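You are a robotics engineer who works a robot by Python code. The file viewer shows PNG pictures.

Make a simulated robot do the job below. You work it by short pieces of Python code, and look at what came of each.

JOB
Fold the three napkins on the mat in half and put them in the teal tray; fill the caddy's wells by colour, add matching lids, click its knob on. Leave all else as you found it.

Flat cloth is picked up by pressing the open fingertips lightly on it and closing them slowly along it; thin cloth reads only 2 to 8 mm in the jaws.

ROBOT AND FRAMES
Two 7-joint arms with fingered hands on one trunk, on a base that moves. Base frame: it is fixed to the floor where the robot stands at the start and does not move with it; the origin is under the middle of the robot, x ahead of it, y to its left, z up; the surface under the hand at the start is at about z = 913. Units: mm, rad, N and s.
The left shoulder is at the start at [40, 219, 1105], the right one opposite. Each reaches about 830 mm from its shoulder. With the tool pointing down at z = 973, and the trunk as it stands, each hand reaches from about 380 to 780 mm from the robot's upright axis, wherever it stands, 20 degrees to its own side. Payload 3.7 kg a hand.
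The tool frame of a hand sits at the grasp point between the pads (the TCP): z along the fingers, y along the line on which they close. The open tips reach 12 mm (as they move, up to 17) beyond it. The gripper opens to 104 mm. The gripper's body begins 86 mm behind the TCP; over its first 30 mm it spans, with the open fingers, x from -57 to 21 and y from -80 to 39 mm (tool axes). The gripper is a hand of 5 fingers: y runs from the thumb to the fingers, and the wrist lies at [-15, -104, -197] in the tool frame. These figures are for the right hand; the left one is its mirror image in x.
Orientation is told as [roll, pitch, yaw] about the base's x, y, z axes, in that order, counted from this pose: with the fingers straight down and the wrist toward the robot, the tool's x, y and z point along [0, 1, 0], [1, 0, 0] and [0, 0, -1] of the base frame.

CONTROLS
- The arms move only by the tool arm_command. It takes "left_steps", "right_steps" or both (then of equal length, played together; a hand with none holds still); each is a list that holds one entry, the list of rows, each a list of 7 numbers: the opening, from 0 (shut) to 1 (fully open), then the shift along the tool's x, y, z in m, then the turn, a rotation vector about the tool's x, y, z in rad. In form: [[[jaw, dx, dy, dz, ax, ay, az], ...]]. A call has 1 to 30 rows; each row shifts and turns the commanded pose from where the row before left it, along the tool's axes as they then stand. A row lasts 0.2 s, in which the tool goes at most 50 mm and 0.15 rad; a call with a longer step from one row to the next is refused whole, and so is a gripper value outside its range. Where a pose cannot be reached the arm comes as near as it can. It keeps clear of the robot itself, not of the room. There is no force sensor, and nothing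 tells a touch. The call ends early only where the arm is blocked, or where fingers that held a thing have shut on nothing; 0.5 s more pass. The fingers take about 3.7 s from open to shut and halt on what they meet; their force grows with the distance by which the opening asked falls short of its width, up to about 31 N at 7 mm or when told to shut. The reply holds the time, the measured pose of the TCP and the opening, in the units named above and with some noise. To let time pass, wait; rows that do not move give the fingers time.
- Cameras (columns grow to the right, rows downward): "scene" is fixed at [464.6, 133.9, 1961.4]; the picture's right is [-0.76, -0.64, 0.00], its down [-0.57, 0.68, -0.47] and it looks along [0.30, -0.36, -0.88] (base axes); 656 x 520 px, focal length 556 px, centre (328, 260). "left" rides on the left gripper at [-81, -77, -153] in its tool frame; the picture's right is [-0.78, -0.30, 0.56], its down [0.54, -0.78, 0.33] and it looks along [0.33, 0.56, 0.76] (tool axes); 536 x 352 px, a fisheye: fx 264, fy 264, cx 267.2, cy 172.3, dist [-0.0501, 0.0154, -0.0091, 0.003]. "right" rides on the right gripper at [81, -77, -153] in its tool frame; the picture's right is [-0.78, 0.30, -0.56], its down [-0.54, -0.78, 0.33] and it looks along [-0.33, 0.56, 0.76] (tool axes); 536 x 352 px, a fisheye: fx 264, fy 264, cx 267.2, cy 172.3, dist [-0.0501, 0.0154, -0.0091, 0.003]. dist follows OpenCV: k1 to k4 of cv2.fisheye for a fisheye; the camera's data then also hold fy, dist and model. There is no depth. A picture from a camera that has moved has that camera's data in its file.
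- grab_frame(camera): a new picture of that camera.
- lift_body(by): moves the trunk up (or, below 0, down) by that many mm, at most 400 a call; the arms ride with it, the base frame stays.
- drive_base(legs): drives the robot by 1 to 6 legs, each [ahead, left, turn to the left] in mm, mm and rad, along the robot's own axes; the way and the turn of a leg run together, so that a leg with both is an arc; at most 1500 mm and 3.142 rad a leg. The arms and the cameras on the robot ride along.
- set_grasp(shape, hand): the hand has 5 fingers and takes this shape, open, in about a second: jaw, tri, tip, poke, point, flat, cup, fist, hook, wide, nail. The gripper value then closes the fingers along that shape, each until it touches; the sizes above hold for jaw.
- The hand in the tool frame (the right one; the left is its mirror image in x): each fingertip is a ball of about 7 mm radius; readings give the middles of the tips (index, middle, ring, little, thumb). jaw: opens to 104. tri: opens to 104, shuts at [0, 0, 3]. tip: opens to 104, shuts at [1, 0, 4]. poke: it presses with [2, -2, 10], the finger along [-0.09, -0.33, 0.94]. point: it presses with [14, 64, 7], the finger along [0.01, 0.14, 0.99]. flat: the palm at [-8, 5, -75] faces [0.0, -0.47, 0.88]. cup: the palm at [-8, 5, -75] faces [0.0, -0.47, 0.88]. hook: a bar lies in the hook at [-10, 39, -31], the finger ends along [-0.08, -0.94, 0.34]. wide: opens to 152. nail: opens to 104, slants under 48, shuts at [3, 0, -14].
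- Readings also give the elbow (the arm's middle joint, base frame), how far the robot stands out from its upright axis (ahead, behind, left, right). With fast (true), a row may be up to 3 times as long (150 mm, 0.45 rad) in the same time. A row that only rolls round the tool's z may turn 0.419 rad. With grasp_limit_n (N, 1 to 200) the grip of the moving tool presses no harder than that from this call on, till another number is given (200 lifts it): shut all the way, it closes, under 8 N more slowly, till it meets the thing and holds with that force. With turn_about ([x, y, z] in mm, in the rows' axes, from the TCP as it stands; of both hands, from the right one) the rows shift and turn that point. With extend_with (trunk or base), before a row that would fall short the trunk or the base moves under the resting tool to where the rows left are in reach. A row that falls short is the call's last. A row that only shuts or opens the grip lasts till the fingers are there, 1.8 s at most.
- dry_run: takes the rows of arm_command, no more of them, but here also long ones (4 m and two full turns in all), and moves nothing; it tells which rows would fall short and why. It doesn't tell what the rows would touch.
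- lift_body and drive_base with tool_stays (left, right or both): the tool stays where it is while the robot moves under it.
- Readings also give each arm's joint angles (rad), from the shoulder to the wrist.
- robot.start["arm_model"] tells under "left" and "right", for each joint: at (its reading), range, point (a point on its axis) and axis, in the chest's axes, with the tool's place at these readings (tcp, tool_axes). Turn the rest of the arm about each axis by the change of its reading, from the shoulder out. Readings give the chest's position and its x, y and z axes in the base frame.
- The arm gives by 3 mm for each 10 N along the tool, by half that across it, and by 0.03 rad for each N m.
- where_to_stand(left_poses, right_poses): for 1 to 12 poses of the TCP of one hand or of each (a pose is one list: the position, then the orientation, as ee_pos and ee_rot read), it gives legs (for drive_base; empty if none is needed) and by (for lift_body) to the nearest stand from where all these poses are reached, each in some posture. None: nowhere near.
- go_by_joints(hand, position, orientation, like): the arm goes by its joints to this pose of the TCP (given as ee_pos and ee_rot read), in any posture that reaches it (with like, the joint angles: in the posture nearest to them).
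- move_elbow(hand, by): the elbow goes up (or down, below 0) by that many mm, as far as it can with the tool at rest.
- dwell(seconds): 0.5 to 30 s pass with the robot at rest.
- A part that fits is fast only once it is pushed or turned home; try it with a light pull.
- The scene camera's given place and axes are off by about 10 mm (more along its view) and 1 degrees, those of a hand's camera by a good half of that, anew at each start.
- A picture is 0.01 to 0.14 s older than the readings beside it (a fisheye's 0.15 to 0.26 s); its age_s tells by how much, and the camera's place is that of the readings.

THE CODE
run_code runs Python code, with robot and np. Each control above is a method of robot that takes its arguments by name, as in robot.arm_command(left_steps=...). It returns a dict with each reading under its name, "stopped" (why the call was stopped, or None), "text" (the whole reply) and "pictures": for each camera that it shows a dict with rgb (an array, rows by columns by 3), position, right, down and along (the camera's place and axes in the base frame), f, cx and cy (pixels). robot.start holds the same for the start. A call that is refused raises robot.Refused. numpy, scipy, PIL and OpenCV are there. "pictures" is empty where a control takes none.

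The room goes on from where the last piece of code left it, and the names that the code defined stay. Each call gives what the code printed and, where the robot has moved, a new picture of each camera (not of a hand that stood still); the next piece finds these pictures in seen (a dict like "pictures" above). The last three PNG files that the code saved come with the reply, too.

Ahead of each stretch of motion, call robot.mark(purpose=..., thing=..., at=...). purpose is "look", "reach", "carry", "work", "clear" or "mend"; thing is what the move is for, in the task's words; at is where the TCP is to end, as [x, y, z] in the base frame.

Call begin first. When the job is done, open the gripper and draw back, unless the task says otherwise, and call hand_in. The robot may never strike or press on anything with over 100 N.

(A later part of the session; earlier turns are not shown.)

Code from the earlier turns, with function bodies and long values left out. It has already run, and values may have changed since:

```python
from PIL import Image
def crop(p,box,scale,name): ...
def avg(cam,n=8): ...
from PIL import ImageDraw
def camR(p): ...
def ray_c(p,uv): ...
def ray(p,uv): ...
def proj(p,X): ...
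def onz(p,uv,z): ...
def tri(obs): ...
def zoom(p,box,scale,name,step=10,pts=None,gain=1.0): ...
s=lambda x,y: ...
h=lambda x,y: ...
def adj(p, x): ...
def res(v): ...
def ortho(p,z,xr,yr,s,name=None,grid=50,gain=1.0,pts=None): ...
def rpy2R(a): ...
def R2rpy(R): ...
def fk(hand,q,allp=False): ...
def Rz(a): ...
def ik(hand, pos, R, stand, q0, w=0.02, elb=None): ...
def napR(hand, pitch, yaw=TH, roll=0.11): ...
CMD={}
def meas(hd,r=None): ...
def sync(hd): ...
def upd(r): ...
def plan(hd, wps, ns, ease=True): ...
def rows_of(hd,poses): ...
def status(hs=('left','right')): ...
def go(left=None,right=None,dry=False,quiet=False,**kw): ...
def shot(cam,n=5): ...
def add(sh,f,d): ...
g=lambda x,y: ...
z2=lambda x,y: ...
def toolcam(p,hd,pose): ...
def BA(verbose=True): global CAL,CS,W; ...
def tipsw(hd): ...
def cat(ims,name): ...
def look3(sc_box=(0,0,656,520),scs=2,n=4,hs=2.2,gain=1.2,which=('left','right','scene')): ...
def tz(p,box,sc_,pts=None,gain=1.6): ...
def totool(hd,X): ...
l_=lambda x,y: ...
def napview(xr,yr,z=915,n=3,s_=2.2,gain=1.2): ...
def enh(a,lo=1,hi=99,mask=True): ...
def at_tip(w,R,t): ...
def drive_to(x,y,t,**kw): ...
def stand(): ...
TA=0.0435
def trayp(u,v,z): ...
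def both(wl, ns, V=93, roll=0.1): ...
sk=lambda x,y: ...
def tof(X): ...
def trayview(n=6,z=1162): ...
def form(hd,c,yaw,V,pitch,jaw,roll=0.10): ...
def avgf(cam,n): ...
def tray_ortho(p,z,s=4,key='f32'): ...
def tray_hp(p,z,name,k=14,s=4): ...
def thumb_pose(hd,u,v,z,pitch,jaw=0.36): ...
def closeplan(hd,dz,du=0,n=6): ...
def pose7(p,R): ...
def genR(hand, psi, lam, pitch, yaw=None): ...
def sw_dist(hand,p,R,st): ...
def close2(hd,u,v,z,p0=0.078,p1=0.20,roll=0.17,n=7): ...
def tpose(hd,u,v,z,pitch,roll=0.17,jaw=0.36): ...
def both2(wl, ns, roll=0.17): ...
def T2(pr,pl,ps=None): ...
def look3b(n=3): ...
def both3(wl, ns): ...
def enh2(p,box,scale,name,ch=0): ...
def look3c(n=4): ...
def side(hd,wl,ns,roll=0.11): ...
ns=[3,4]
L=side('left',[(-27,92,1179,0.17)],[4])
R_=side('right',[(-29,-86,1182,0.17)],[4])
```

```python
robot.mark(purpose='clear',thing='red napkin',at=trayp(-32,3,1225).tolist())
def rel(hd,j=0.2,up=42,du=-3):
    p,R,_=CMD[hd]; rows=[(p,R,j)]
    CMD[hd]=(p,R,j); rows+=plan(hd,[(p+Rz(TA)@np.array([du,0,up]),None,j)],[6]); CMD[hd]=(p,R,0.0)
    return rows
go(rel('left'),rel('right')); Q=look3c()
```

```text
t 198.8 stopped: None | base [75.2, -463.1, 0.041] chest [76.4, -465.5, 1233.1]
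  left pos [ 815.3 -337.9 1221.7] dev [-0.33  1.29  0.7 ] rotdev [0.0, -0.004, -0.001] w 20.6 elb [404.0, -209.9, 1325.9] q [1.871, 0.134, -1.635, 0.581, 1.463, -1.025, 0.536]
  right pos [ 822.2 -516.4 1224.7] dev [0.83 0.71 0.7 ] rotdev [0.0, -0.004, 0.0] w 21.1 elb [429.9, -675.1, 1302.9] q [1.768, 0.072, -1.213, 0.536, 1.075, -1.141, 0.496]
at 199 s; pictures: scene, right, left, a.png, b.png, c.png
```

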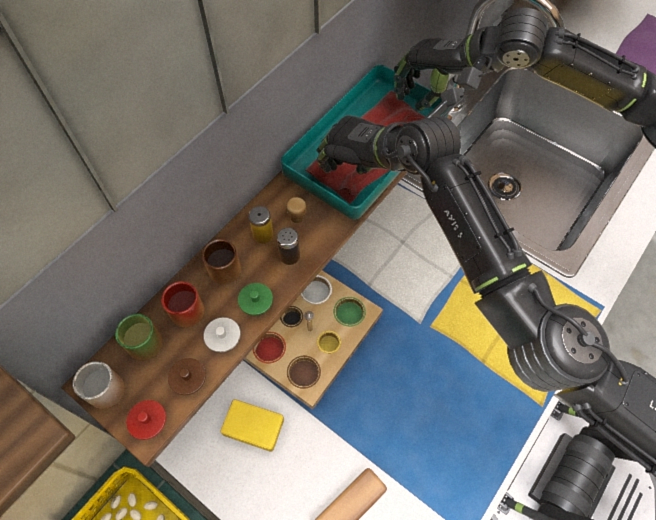

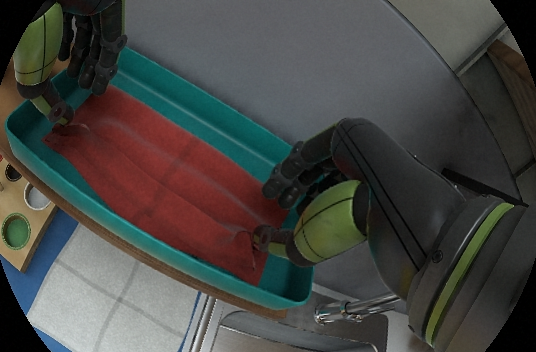

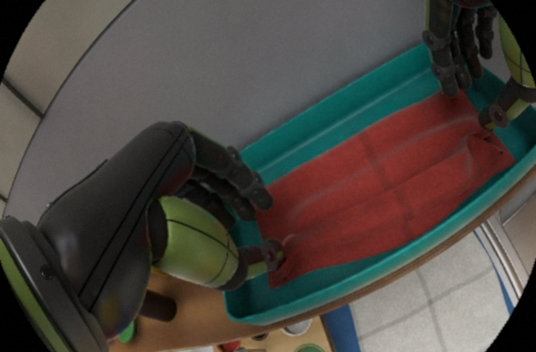

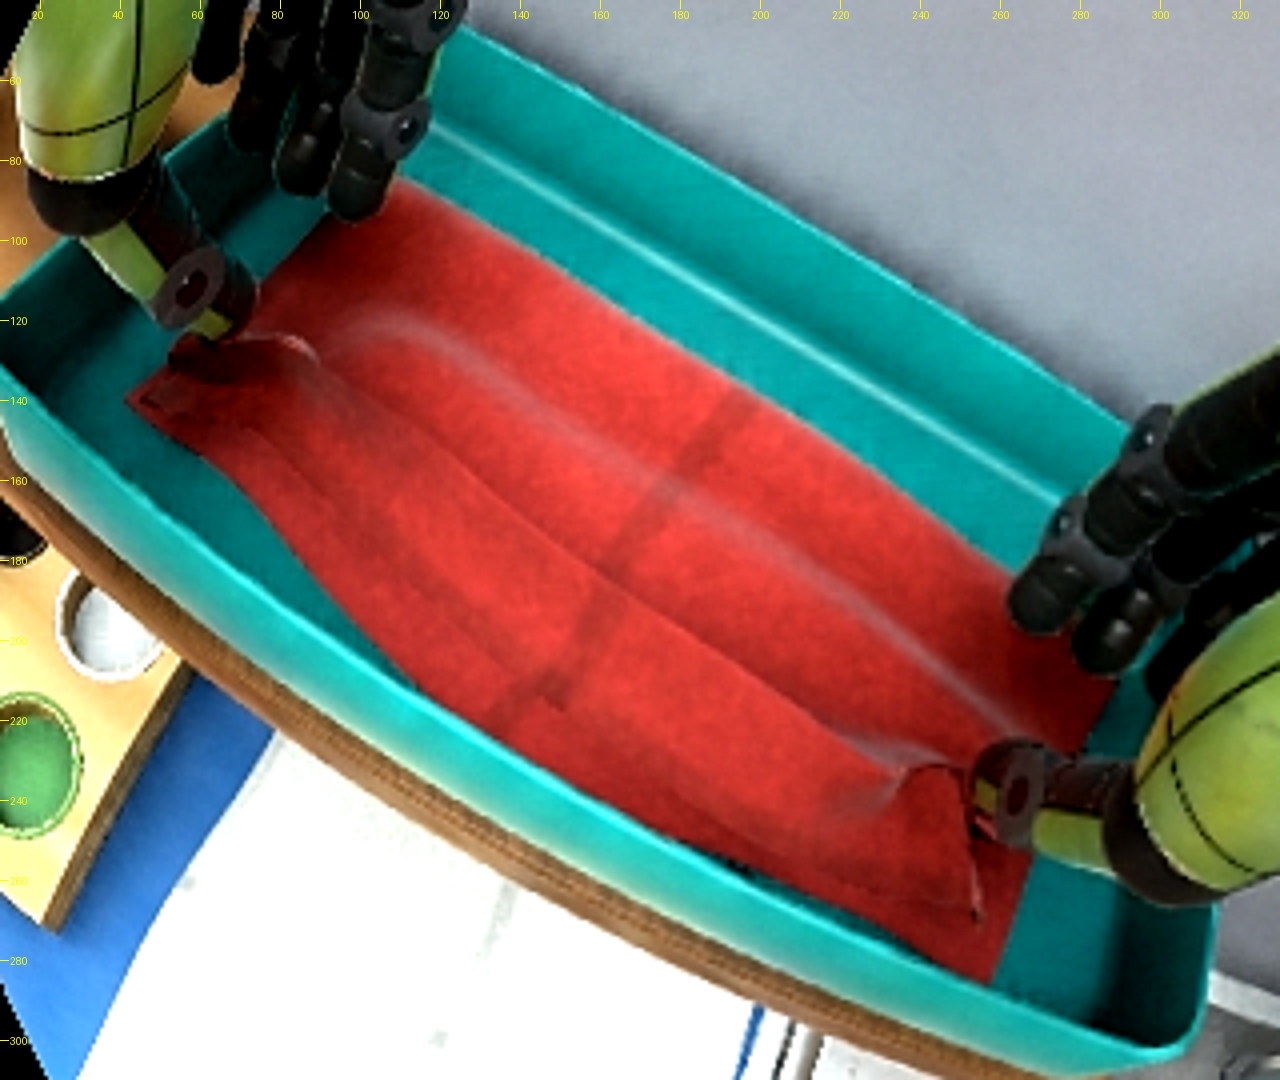

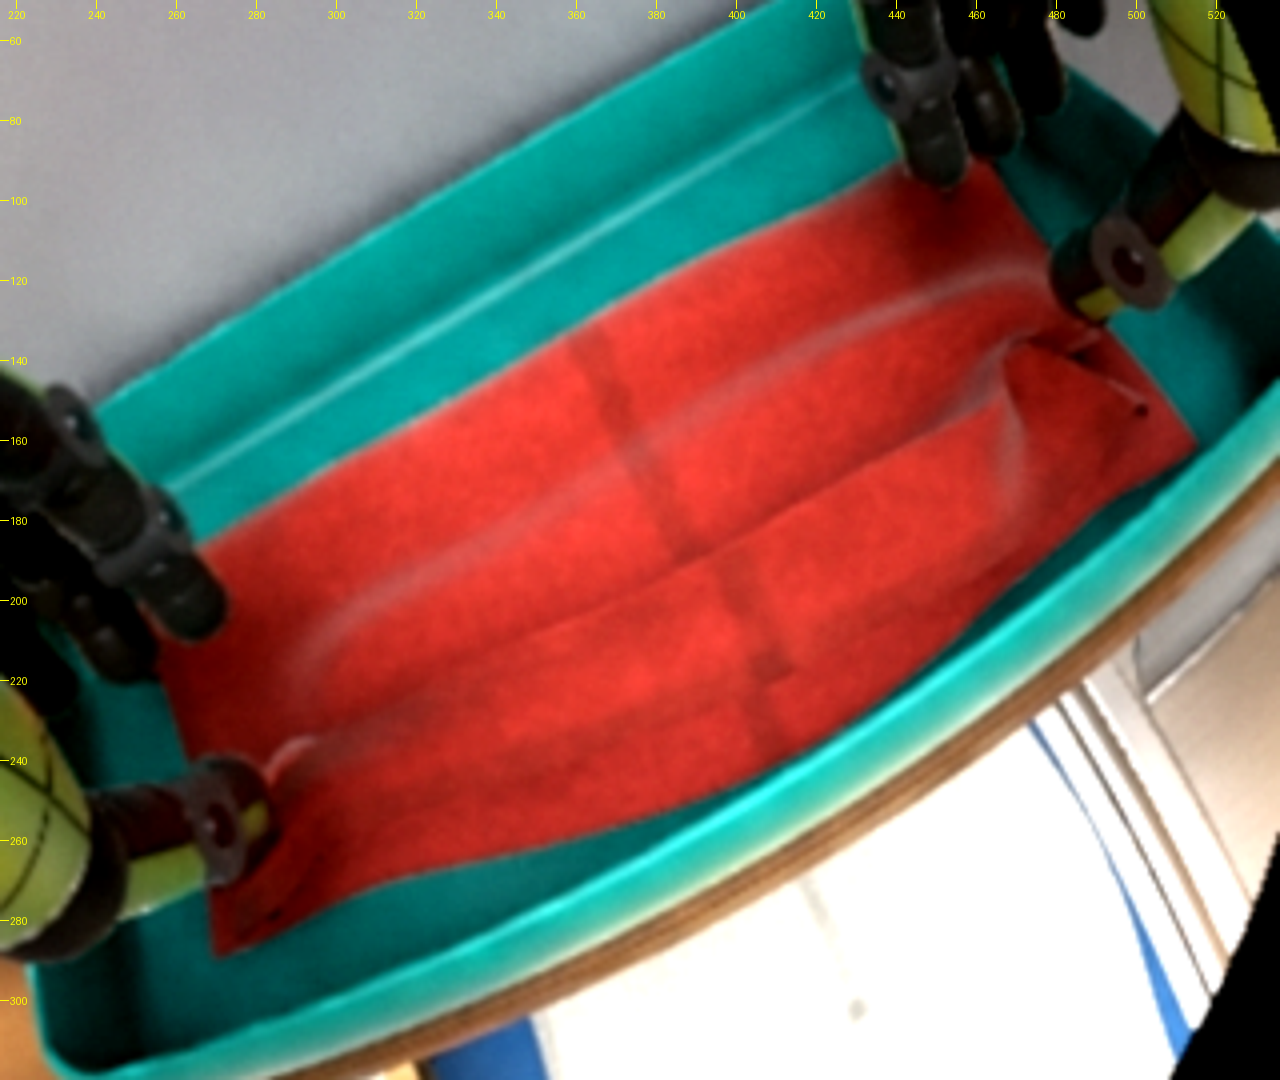

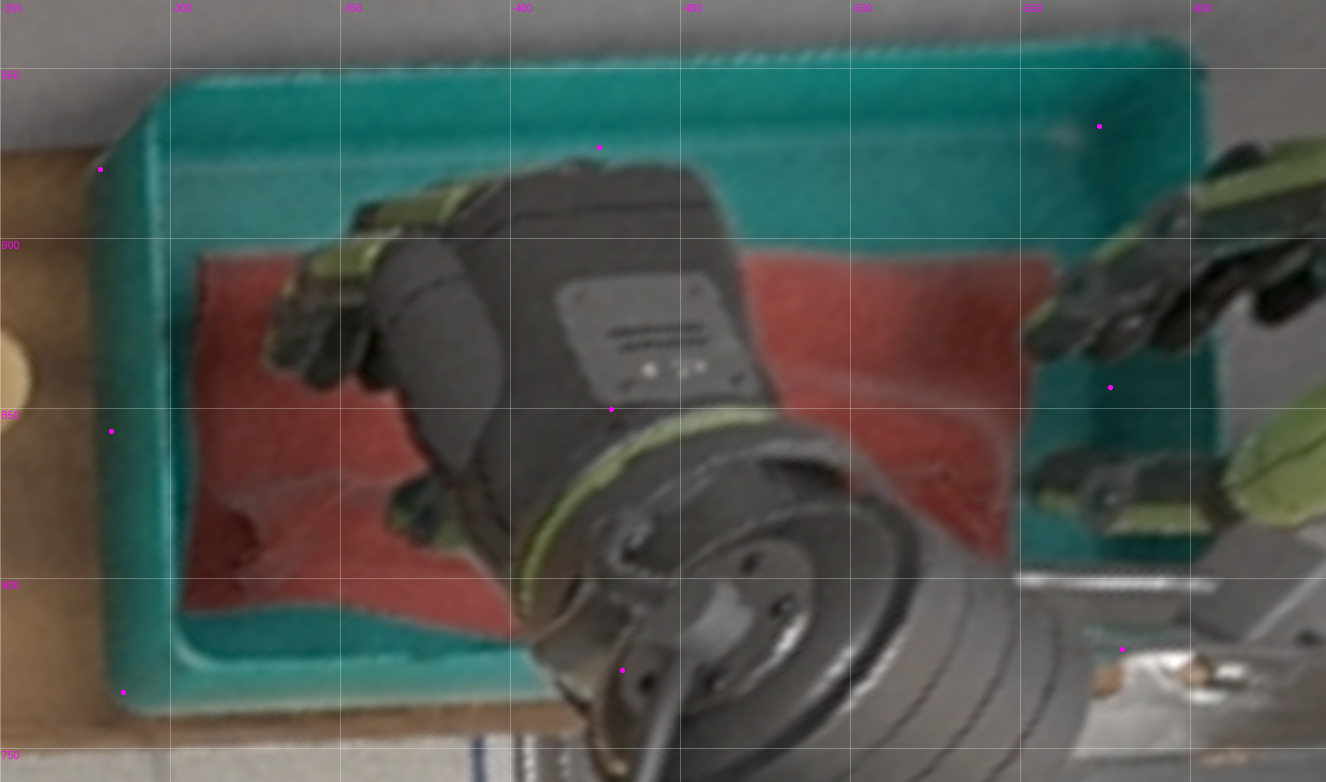

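```python
Q={c:shot(c,6) for c in('scene','right','left')}
fr=lambda x,y:(x/4+10,y/4+40); fl=lambda x,y:(x/4+216,y/4+50)
for nm,a,b in(('ridgeR',fr(905,772),fl(1003,392)),('ridgeR2',fr(945,765),fl(1025,340)),('apex',fr(612,580),fl(725,550)),('topedge',fr(550,698),fl(775,680)),('topR',fr(977,918),fl(1141,410)),('botR',fr(993,985),fl(1197,447)),('botL',fr(127,400),fl(216,957)),('topL',fr(143,402),fl(262,925)),('fold',fr(745,398),fl(588,332))):
    X=T2(a,b); print(nm,tof(X[0]),X[1])
enh2(Q['right'],(20,90,120,170),12,'a.png'); enh2(Q['left'],(440,100,536,190),12,'b.png')
```

```text
ridgeR [ -27.09  -83.15 1162.67] [array([-1.6,  1.8]), array([-0.8, -2.5])]
ridgeR2 [ -30.05  -86.28 1180.16] [array([-1.1,  1.4]), array([-0.6, -1.8])]
apex [ -29.43   -3.71 1178.8 ] [array([-1.8,  1.9]), array([-0.7, -2.8])]
topedge [ -48.5    -2.66 1152.46] [array([-1.6,  1.6]), array([-0.5, -2.5])]
topR [ -49.65 -114.24 1154.68] [array([-1. ,  1.3]), array([-0.5, -1.7])]
botR [ -63.21 -124.92 1148.75] [array([-1.7,  1.9]), array([-0.7, -2.7])]
botL [ -49.14  131.77 1156.57] [array([-1.8,  1.3]), array([ 0.1, -2.5])]
topL [ -60.55  104.62 1189.49] [array([-0.7,  0.6]), array([-0.1, -1. ])]
fold [  43.88   -7.8  1170.68] [array([-0.9,  1.1]), array([-0.6, -1.4])]
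at 199 s; pictures: a.png, b.png
```

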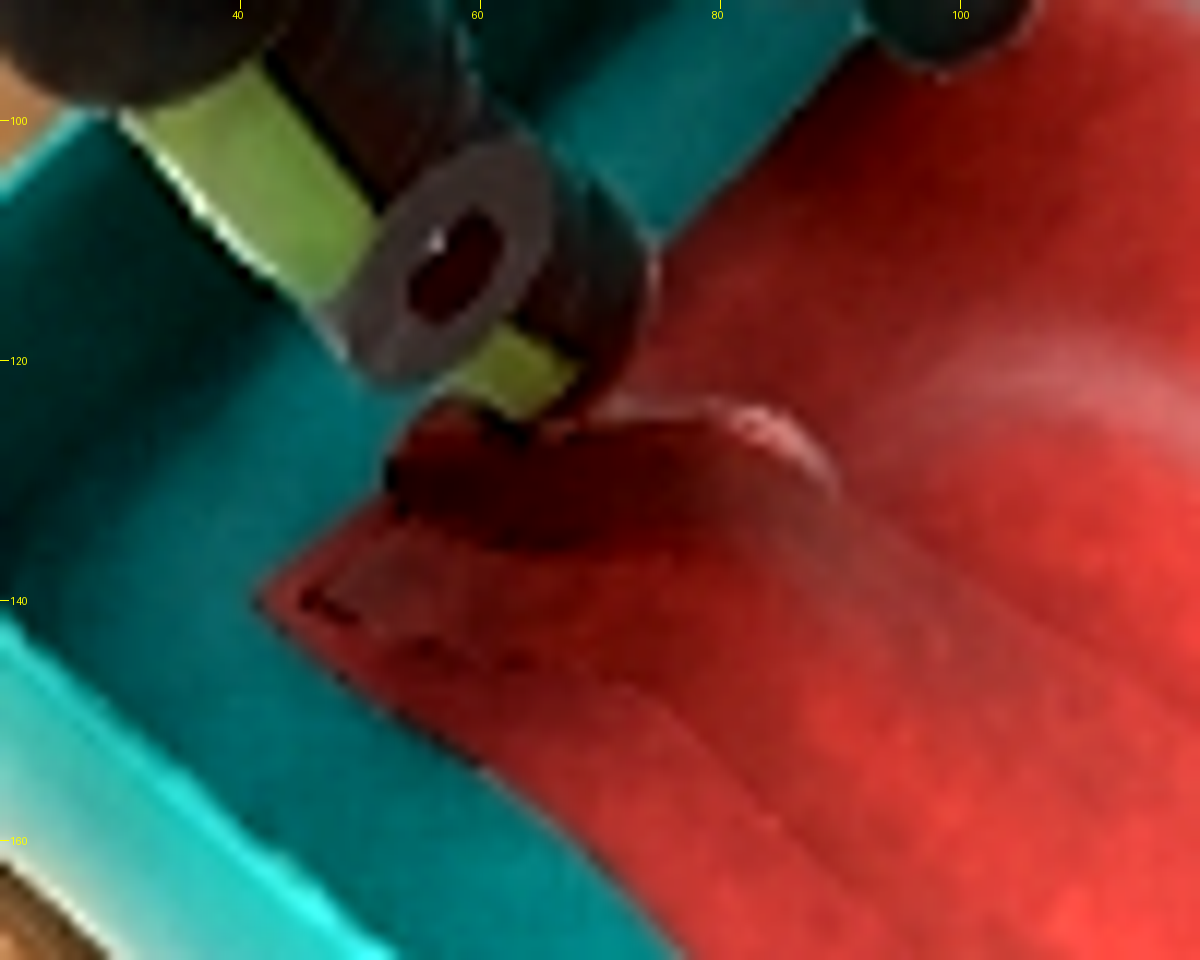

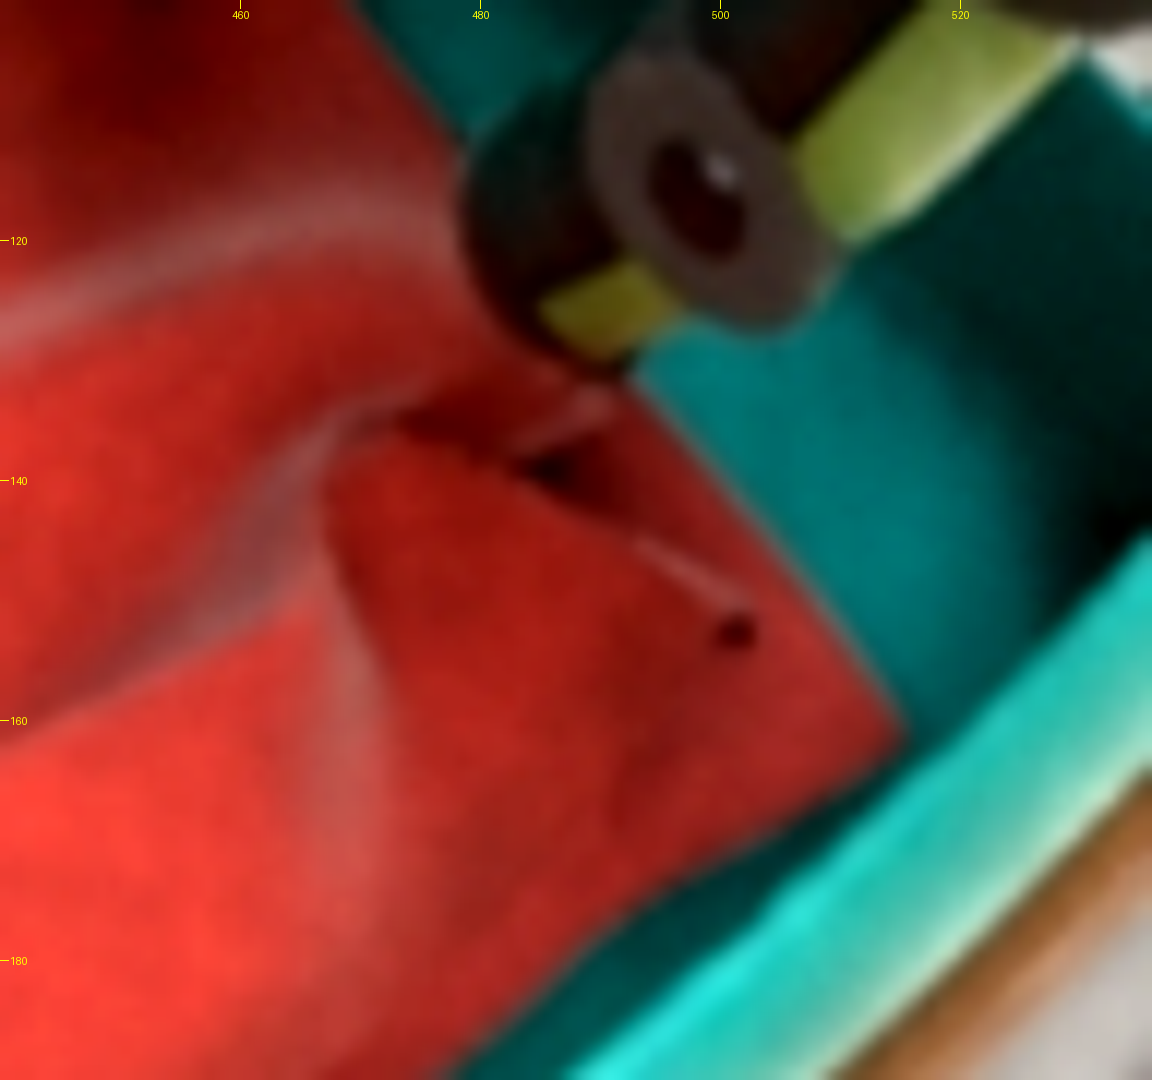

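```python
robot.mark(purpose='work',thing='red napkin',at=trayp(-43,2,1179).tolist())
ns=[4,3,2,6]
L=side('left',[(-6,90,1208,0.24,0.0),(2,89,1186,0.26,0.0),(-4,89,1178,0.24,0),(-41,89,1177.5,0.18,0)],ns)
R_=side('right',[(-6,-87,1211,0.24,0.0),(2,-88,1189,0.26,0.0),(-4,-88,1180.5,0.24,0),(-45,-88,1180,0.18,0)],ns)
go(L,R_); Q=look3c()
```

```text
t 202.2 stopped: None | base [75.2, -463.1, 0.041] chest [76.5, -465.6, 1233.0]
  left pos [ 804.5 -341.9 1177.6] dev [-0.27  0.77  0.1 ] rotdev [0.002, -0.003, 0.002] w 0.0 elb [401.0, -176.9, 1316.0] q [1.847, 0.241, -1.733, 0.84, 1.396, -0.949, 0.744]
  right pos [ 809.  -520.4 1180.4] dev [ 0.53 -0.73  0.4 ] rotdev [0.0, -0.008, -0.003] w 0.0 elb [432.9, -721.0, 1271.1] q [1.674, 0.22, -1.285, 0.853, 1.025, -1.127, 0.688]
at 203 s; pictures: scene, right, left, a.png, b.png, c.png
```

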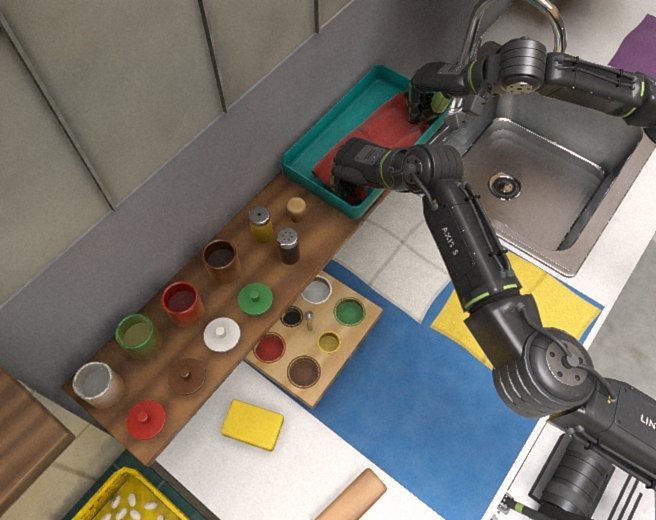

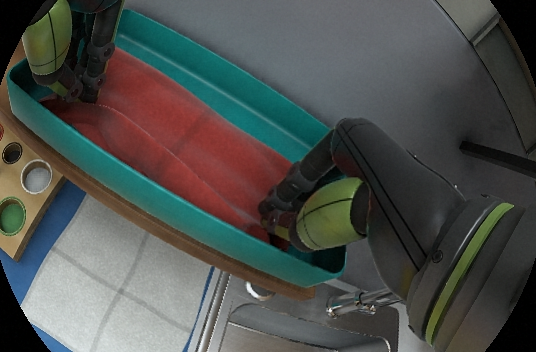

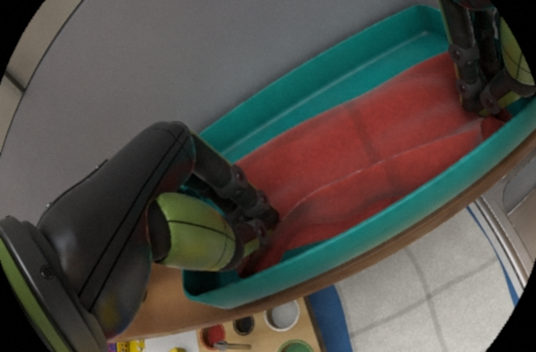

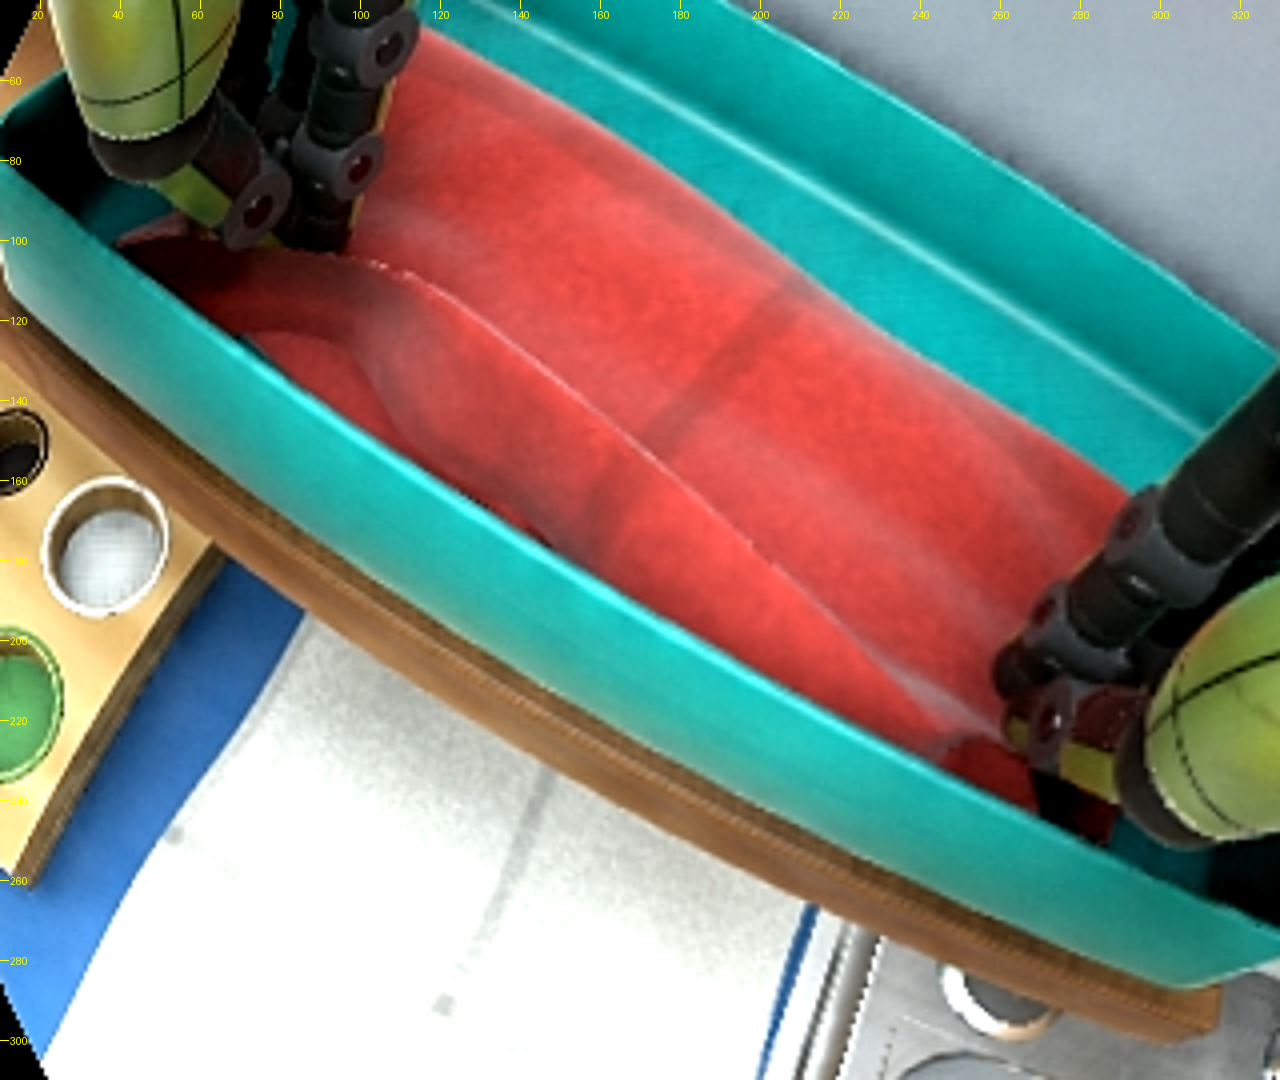

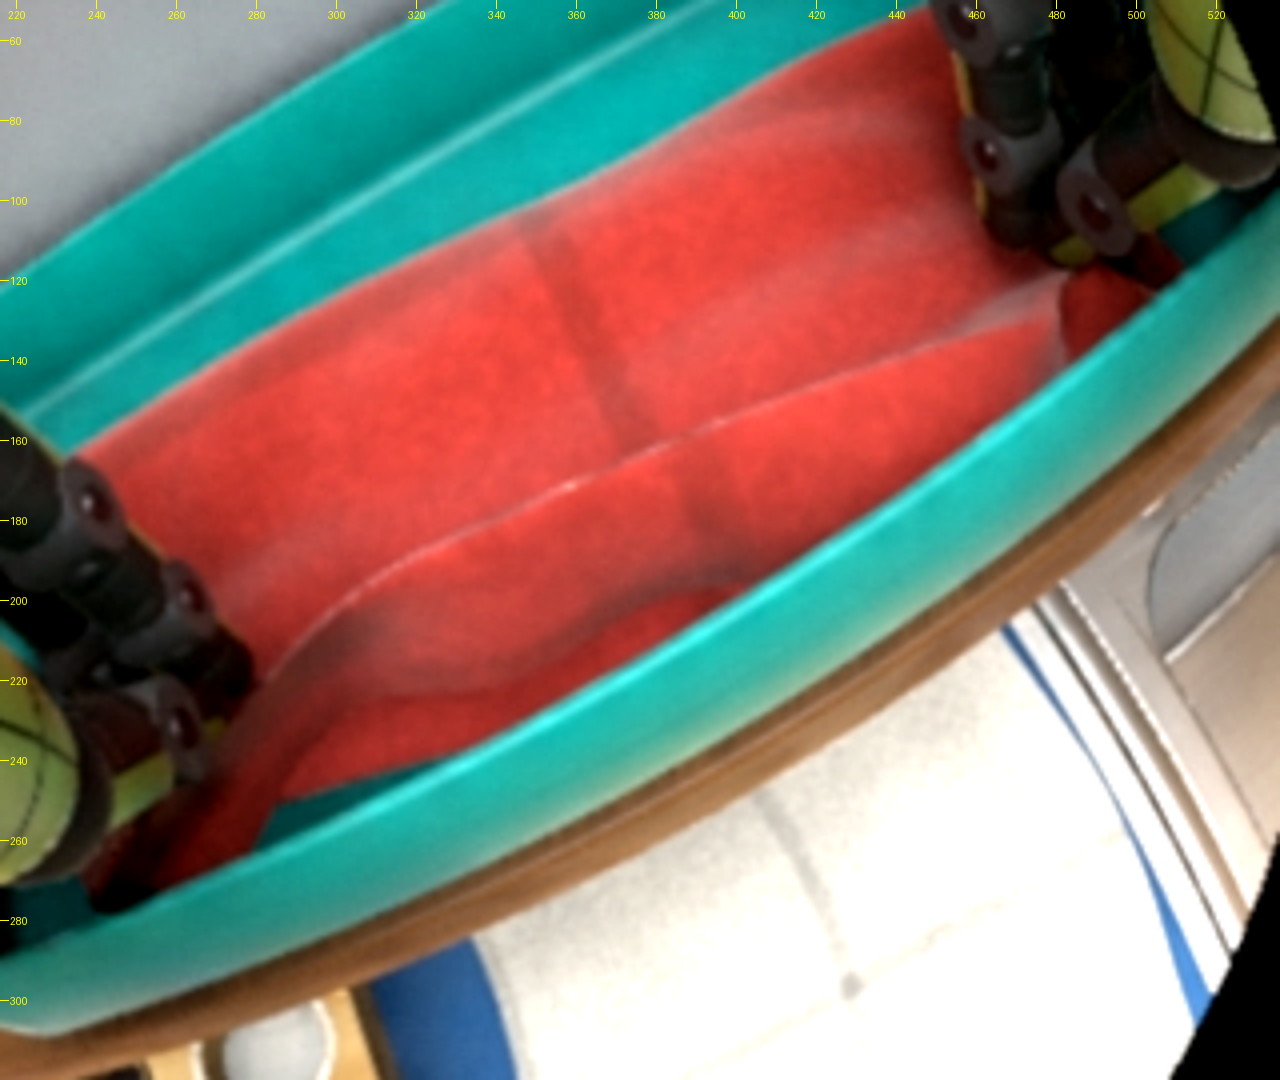

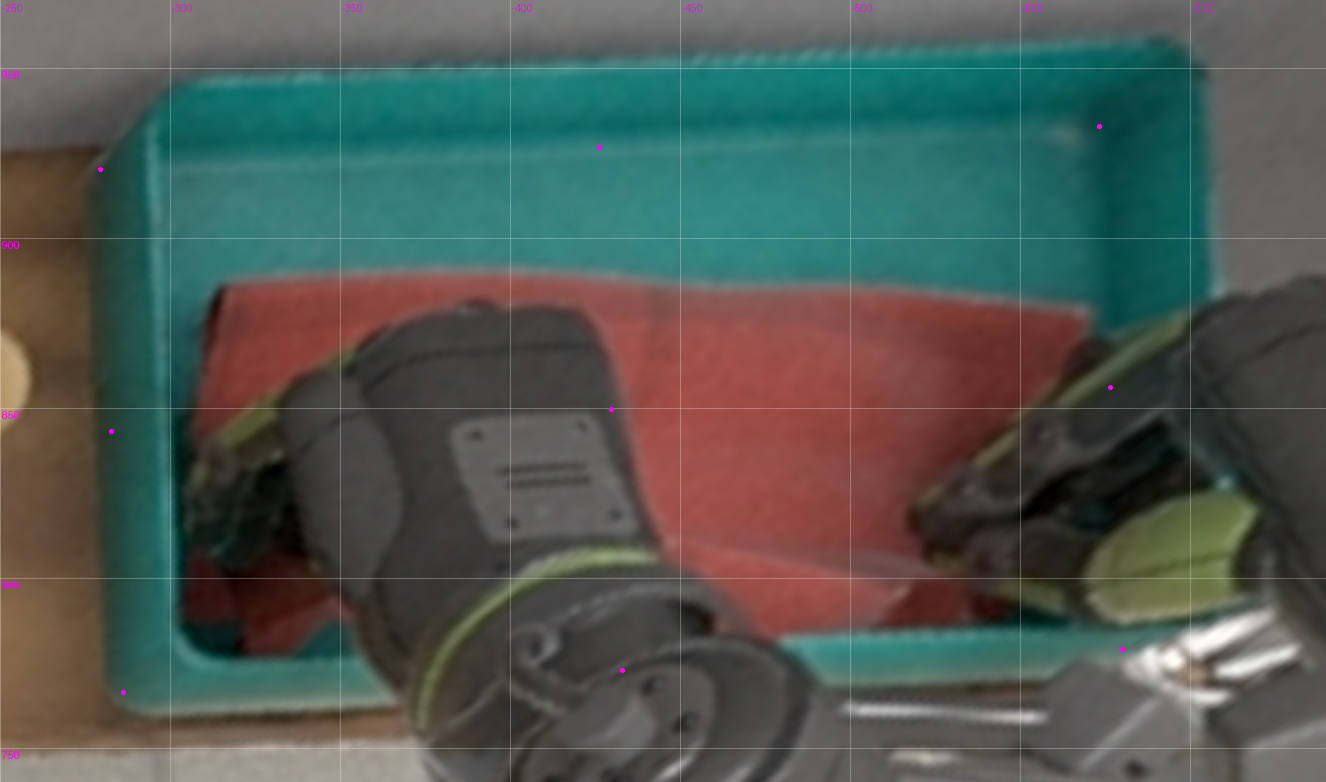

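```python
robot.mark(purpose='clear',thing='red napkin',at=trayp(-50,0,1250).tolist())
ns=[3,4]
L=side('left',[(-38,89,1205,0.18,0.0),(-50,92,1250,0.16,0.12)],ns)
R_=side('right',[(-42,-88,1208,0.18,0.0),(-50,-92,1250,0.16,0.12)],ns)
go(L,R_); Q=look3c()
```

```text
t 205.2 stopped: None | base [75.2, -463.1, 0.041] chest [76.4, -465.6, 1233.0]
  left pos [ 794.8 -339.  1250.3] dev [-0.85  1.06  0.3 ] rotdev [0.0, -0.001, 0.001] w 9.0 elb [395.9, -195.1, 1344.9] q [1.934, 0.183, -1.637, 0.688, 1.468, -1.096, 0.595]
  right pos [ 804.  -524.5 1250. ] dev [ 0.35 -0.61 -0.  ] rotdev [-0.002, -0.004, 0.0] w 13.4 elb [427.9, -695.9, 1312.9] q [1.799, 0.138, -1.215, 0.663, 1.089, -1.225, 0.545]
at 205 s; pictures: scene, right, left, a.png, b.png, c.png
```

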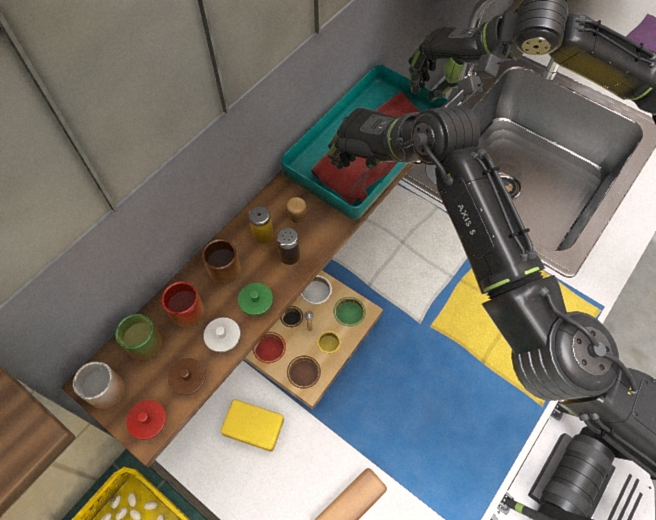

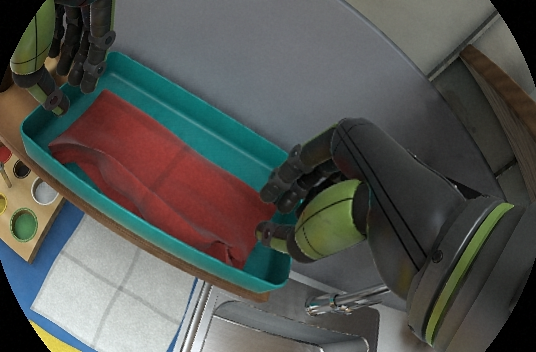

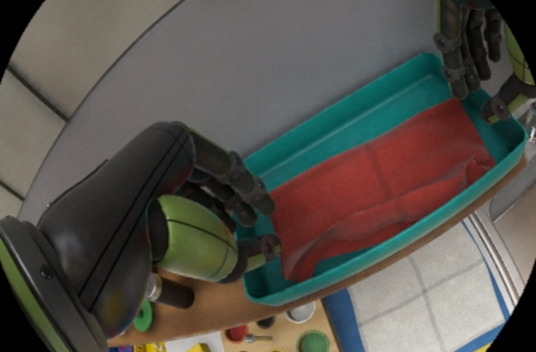

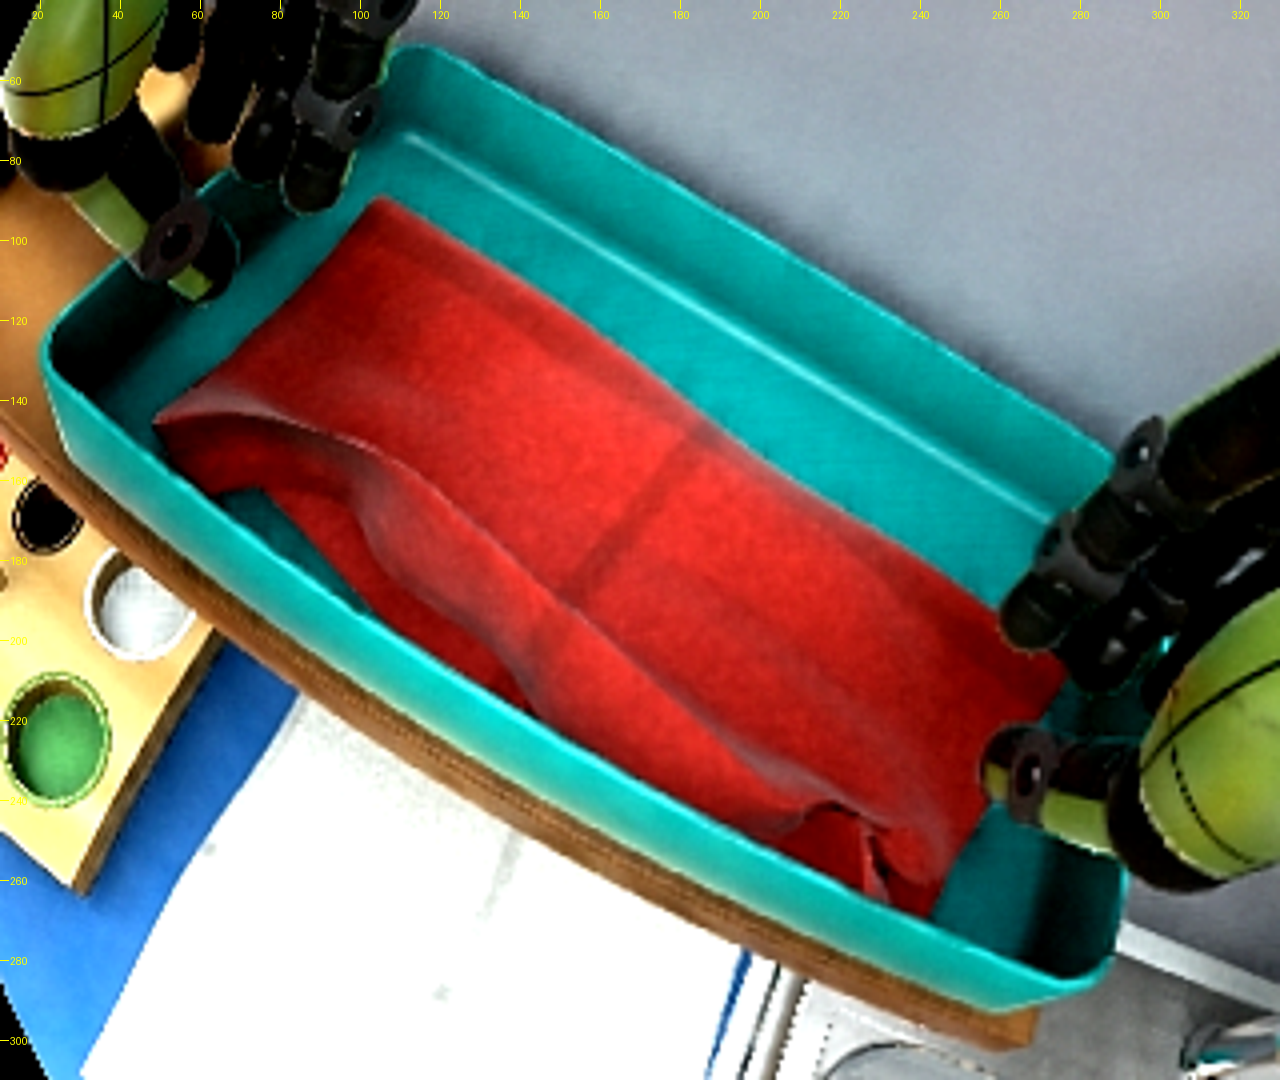

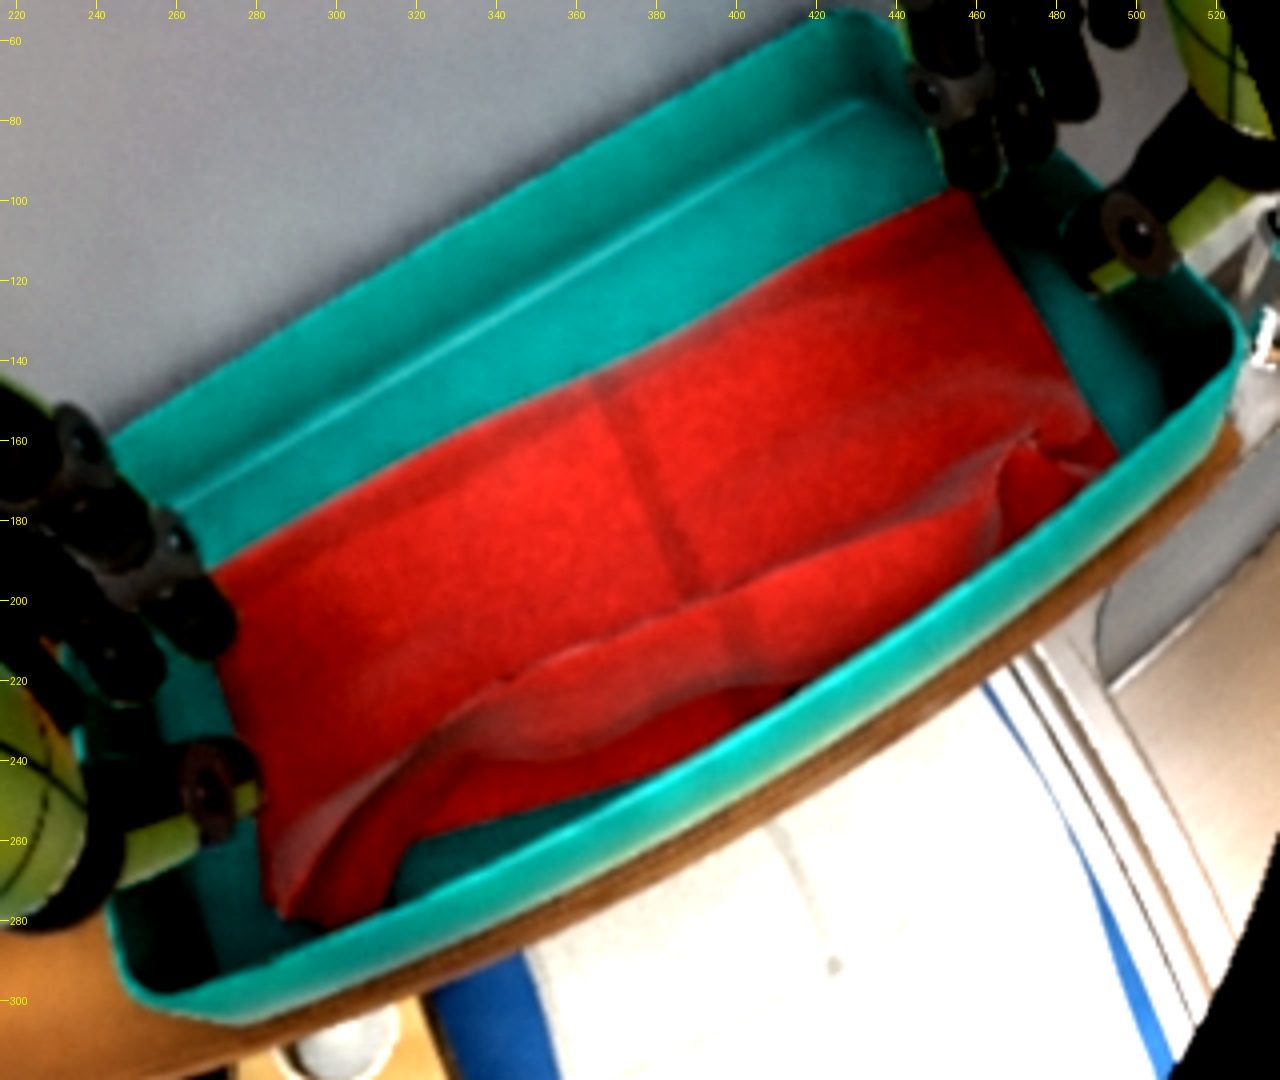

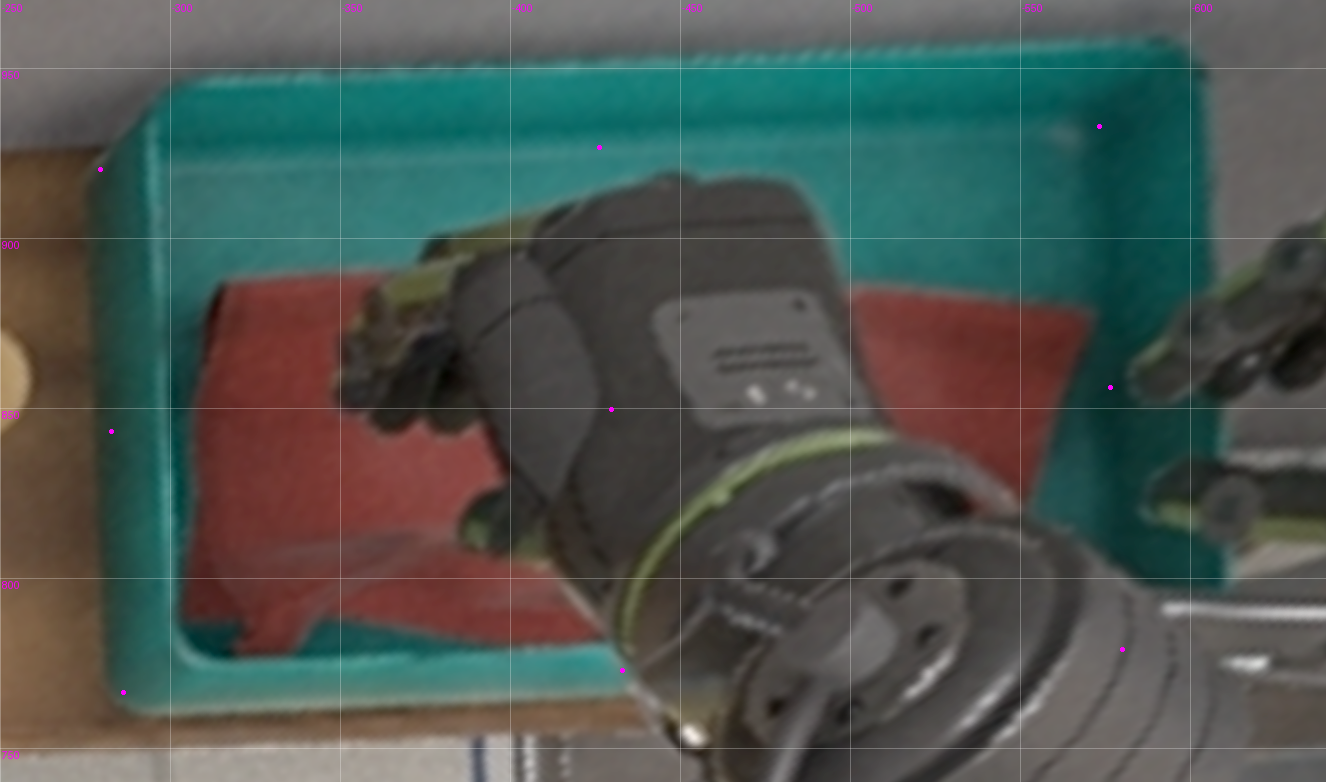

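```python
Q={c:shot(c,6) for c in('scene','right','left')}
def stretch(a,lo=2,hi=99.5,m=None):
    a=np.asarray(a).astype(np.float32); g=a.mean(2); l,h=np.percentile(g if m is None else g[m],[lo,hi]); return Image.fromarray(np.clip((a-l)/(h-l)*255,0,255).astype(np.uint8))
ims=[]
for c in('right','left'):
    a=ortho(Q[c],914.5,(580,880),(-580,-280),2.3); g=a.mean(2); m=(g>np.percentile(g,55))
    im=stretch(a,1,99.9,m); d=ImageDraw.Draw(im)
    for x in range(600,880,50): d.text((2,(880-x)*2.3-5),str(x),fill=(255,0,255)); d.line([30,(880-x)*2.3,40,(880-x)*2.3],fill=(255,0,255))
    for y in range(-550,-280,50): d.text(((-280-y)*2.3-10,12),str(y),fill=(255,0,255)); d.line([(-280-y)*2.3,0,(-280-y)*2.3,10],fill=(255,0,255))
    ims.append(im)
cat(ims,'a.png')
ims=[ortho(Q[c],1163,(760,940),(-590,-280),2.3,'im',gain=1.5,grid=0,pts=[trayp(u,v,0) for u in(-77,-60,-40,-20,0,20,40,60,77) for v in(-147,-80,0,80,147)]) for c in('left','right')]
cat(ims,'b.png')
ims=[ortho(Q[c],1182,(760,940),(-590,-280),2.3,'im',gain=1.5,grid=0,pts=[trayp(u,v,0) for u in(-77,-60,-40,-20,0,20,40,60,77) for v in(-147,-80,0,80,147)]) for c in('left','right')]
cat(ims,'c.png')
```

```text
at 205 s; pictures: a.png, b.png, c.png
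```

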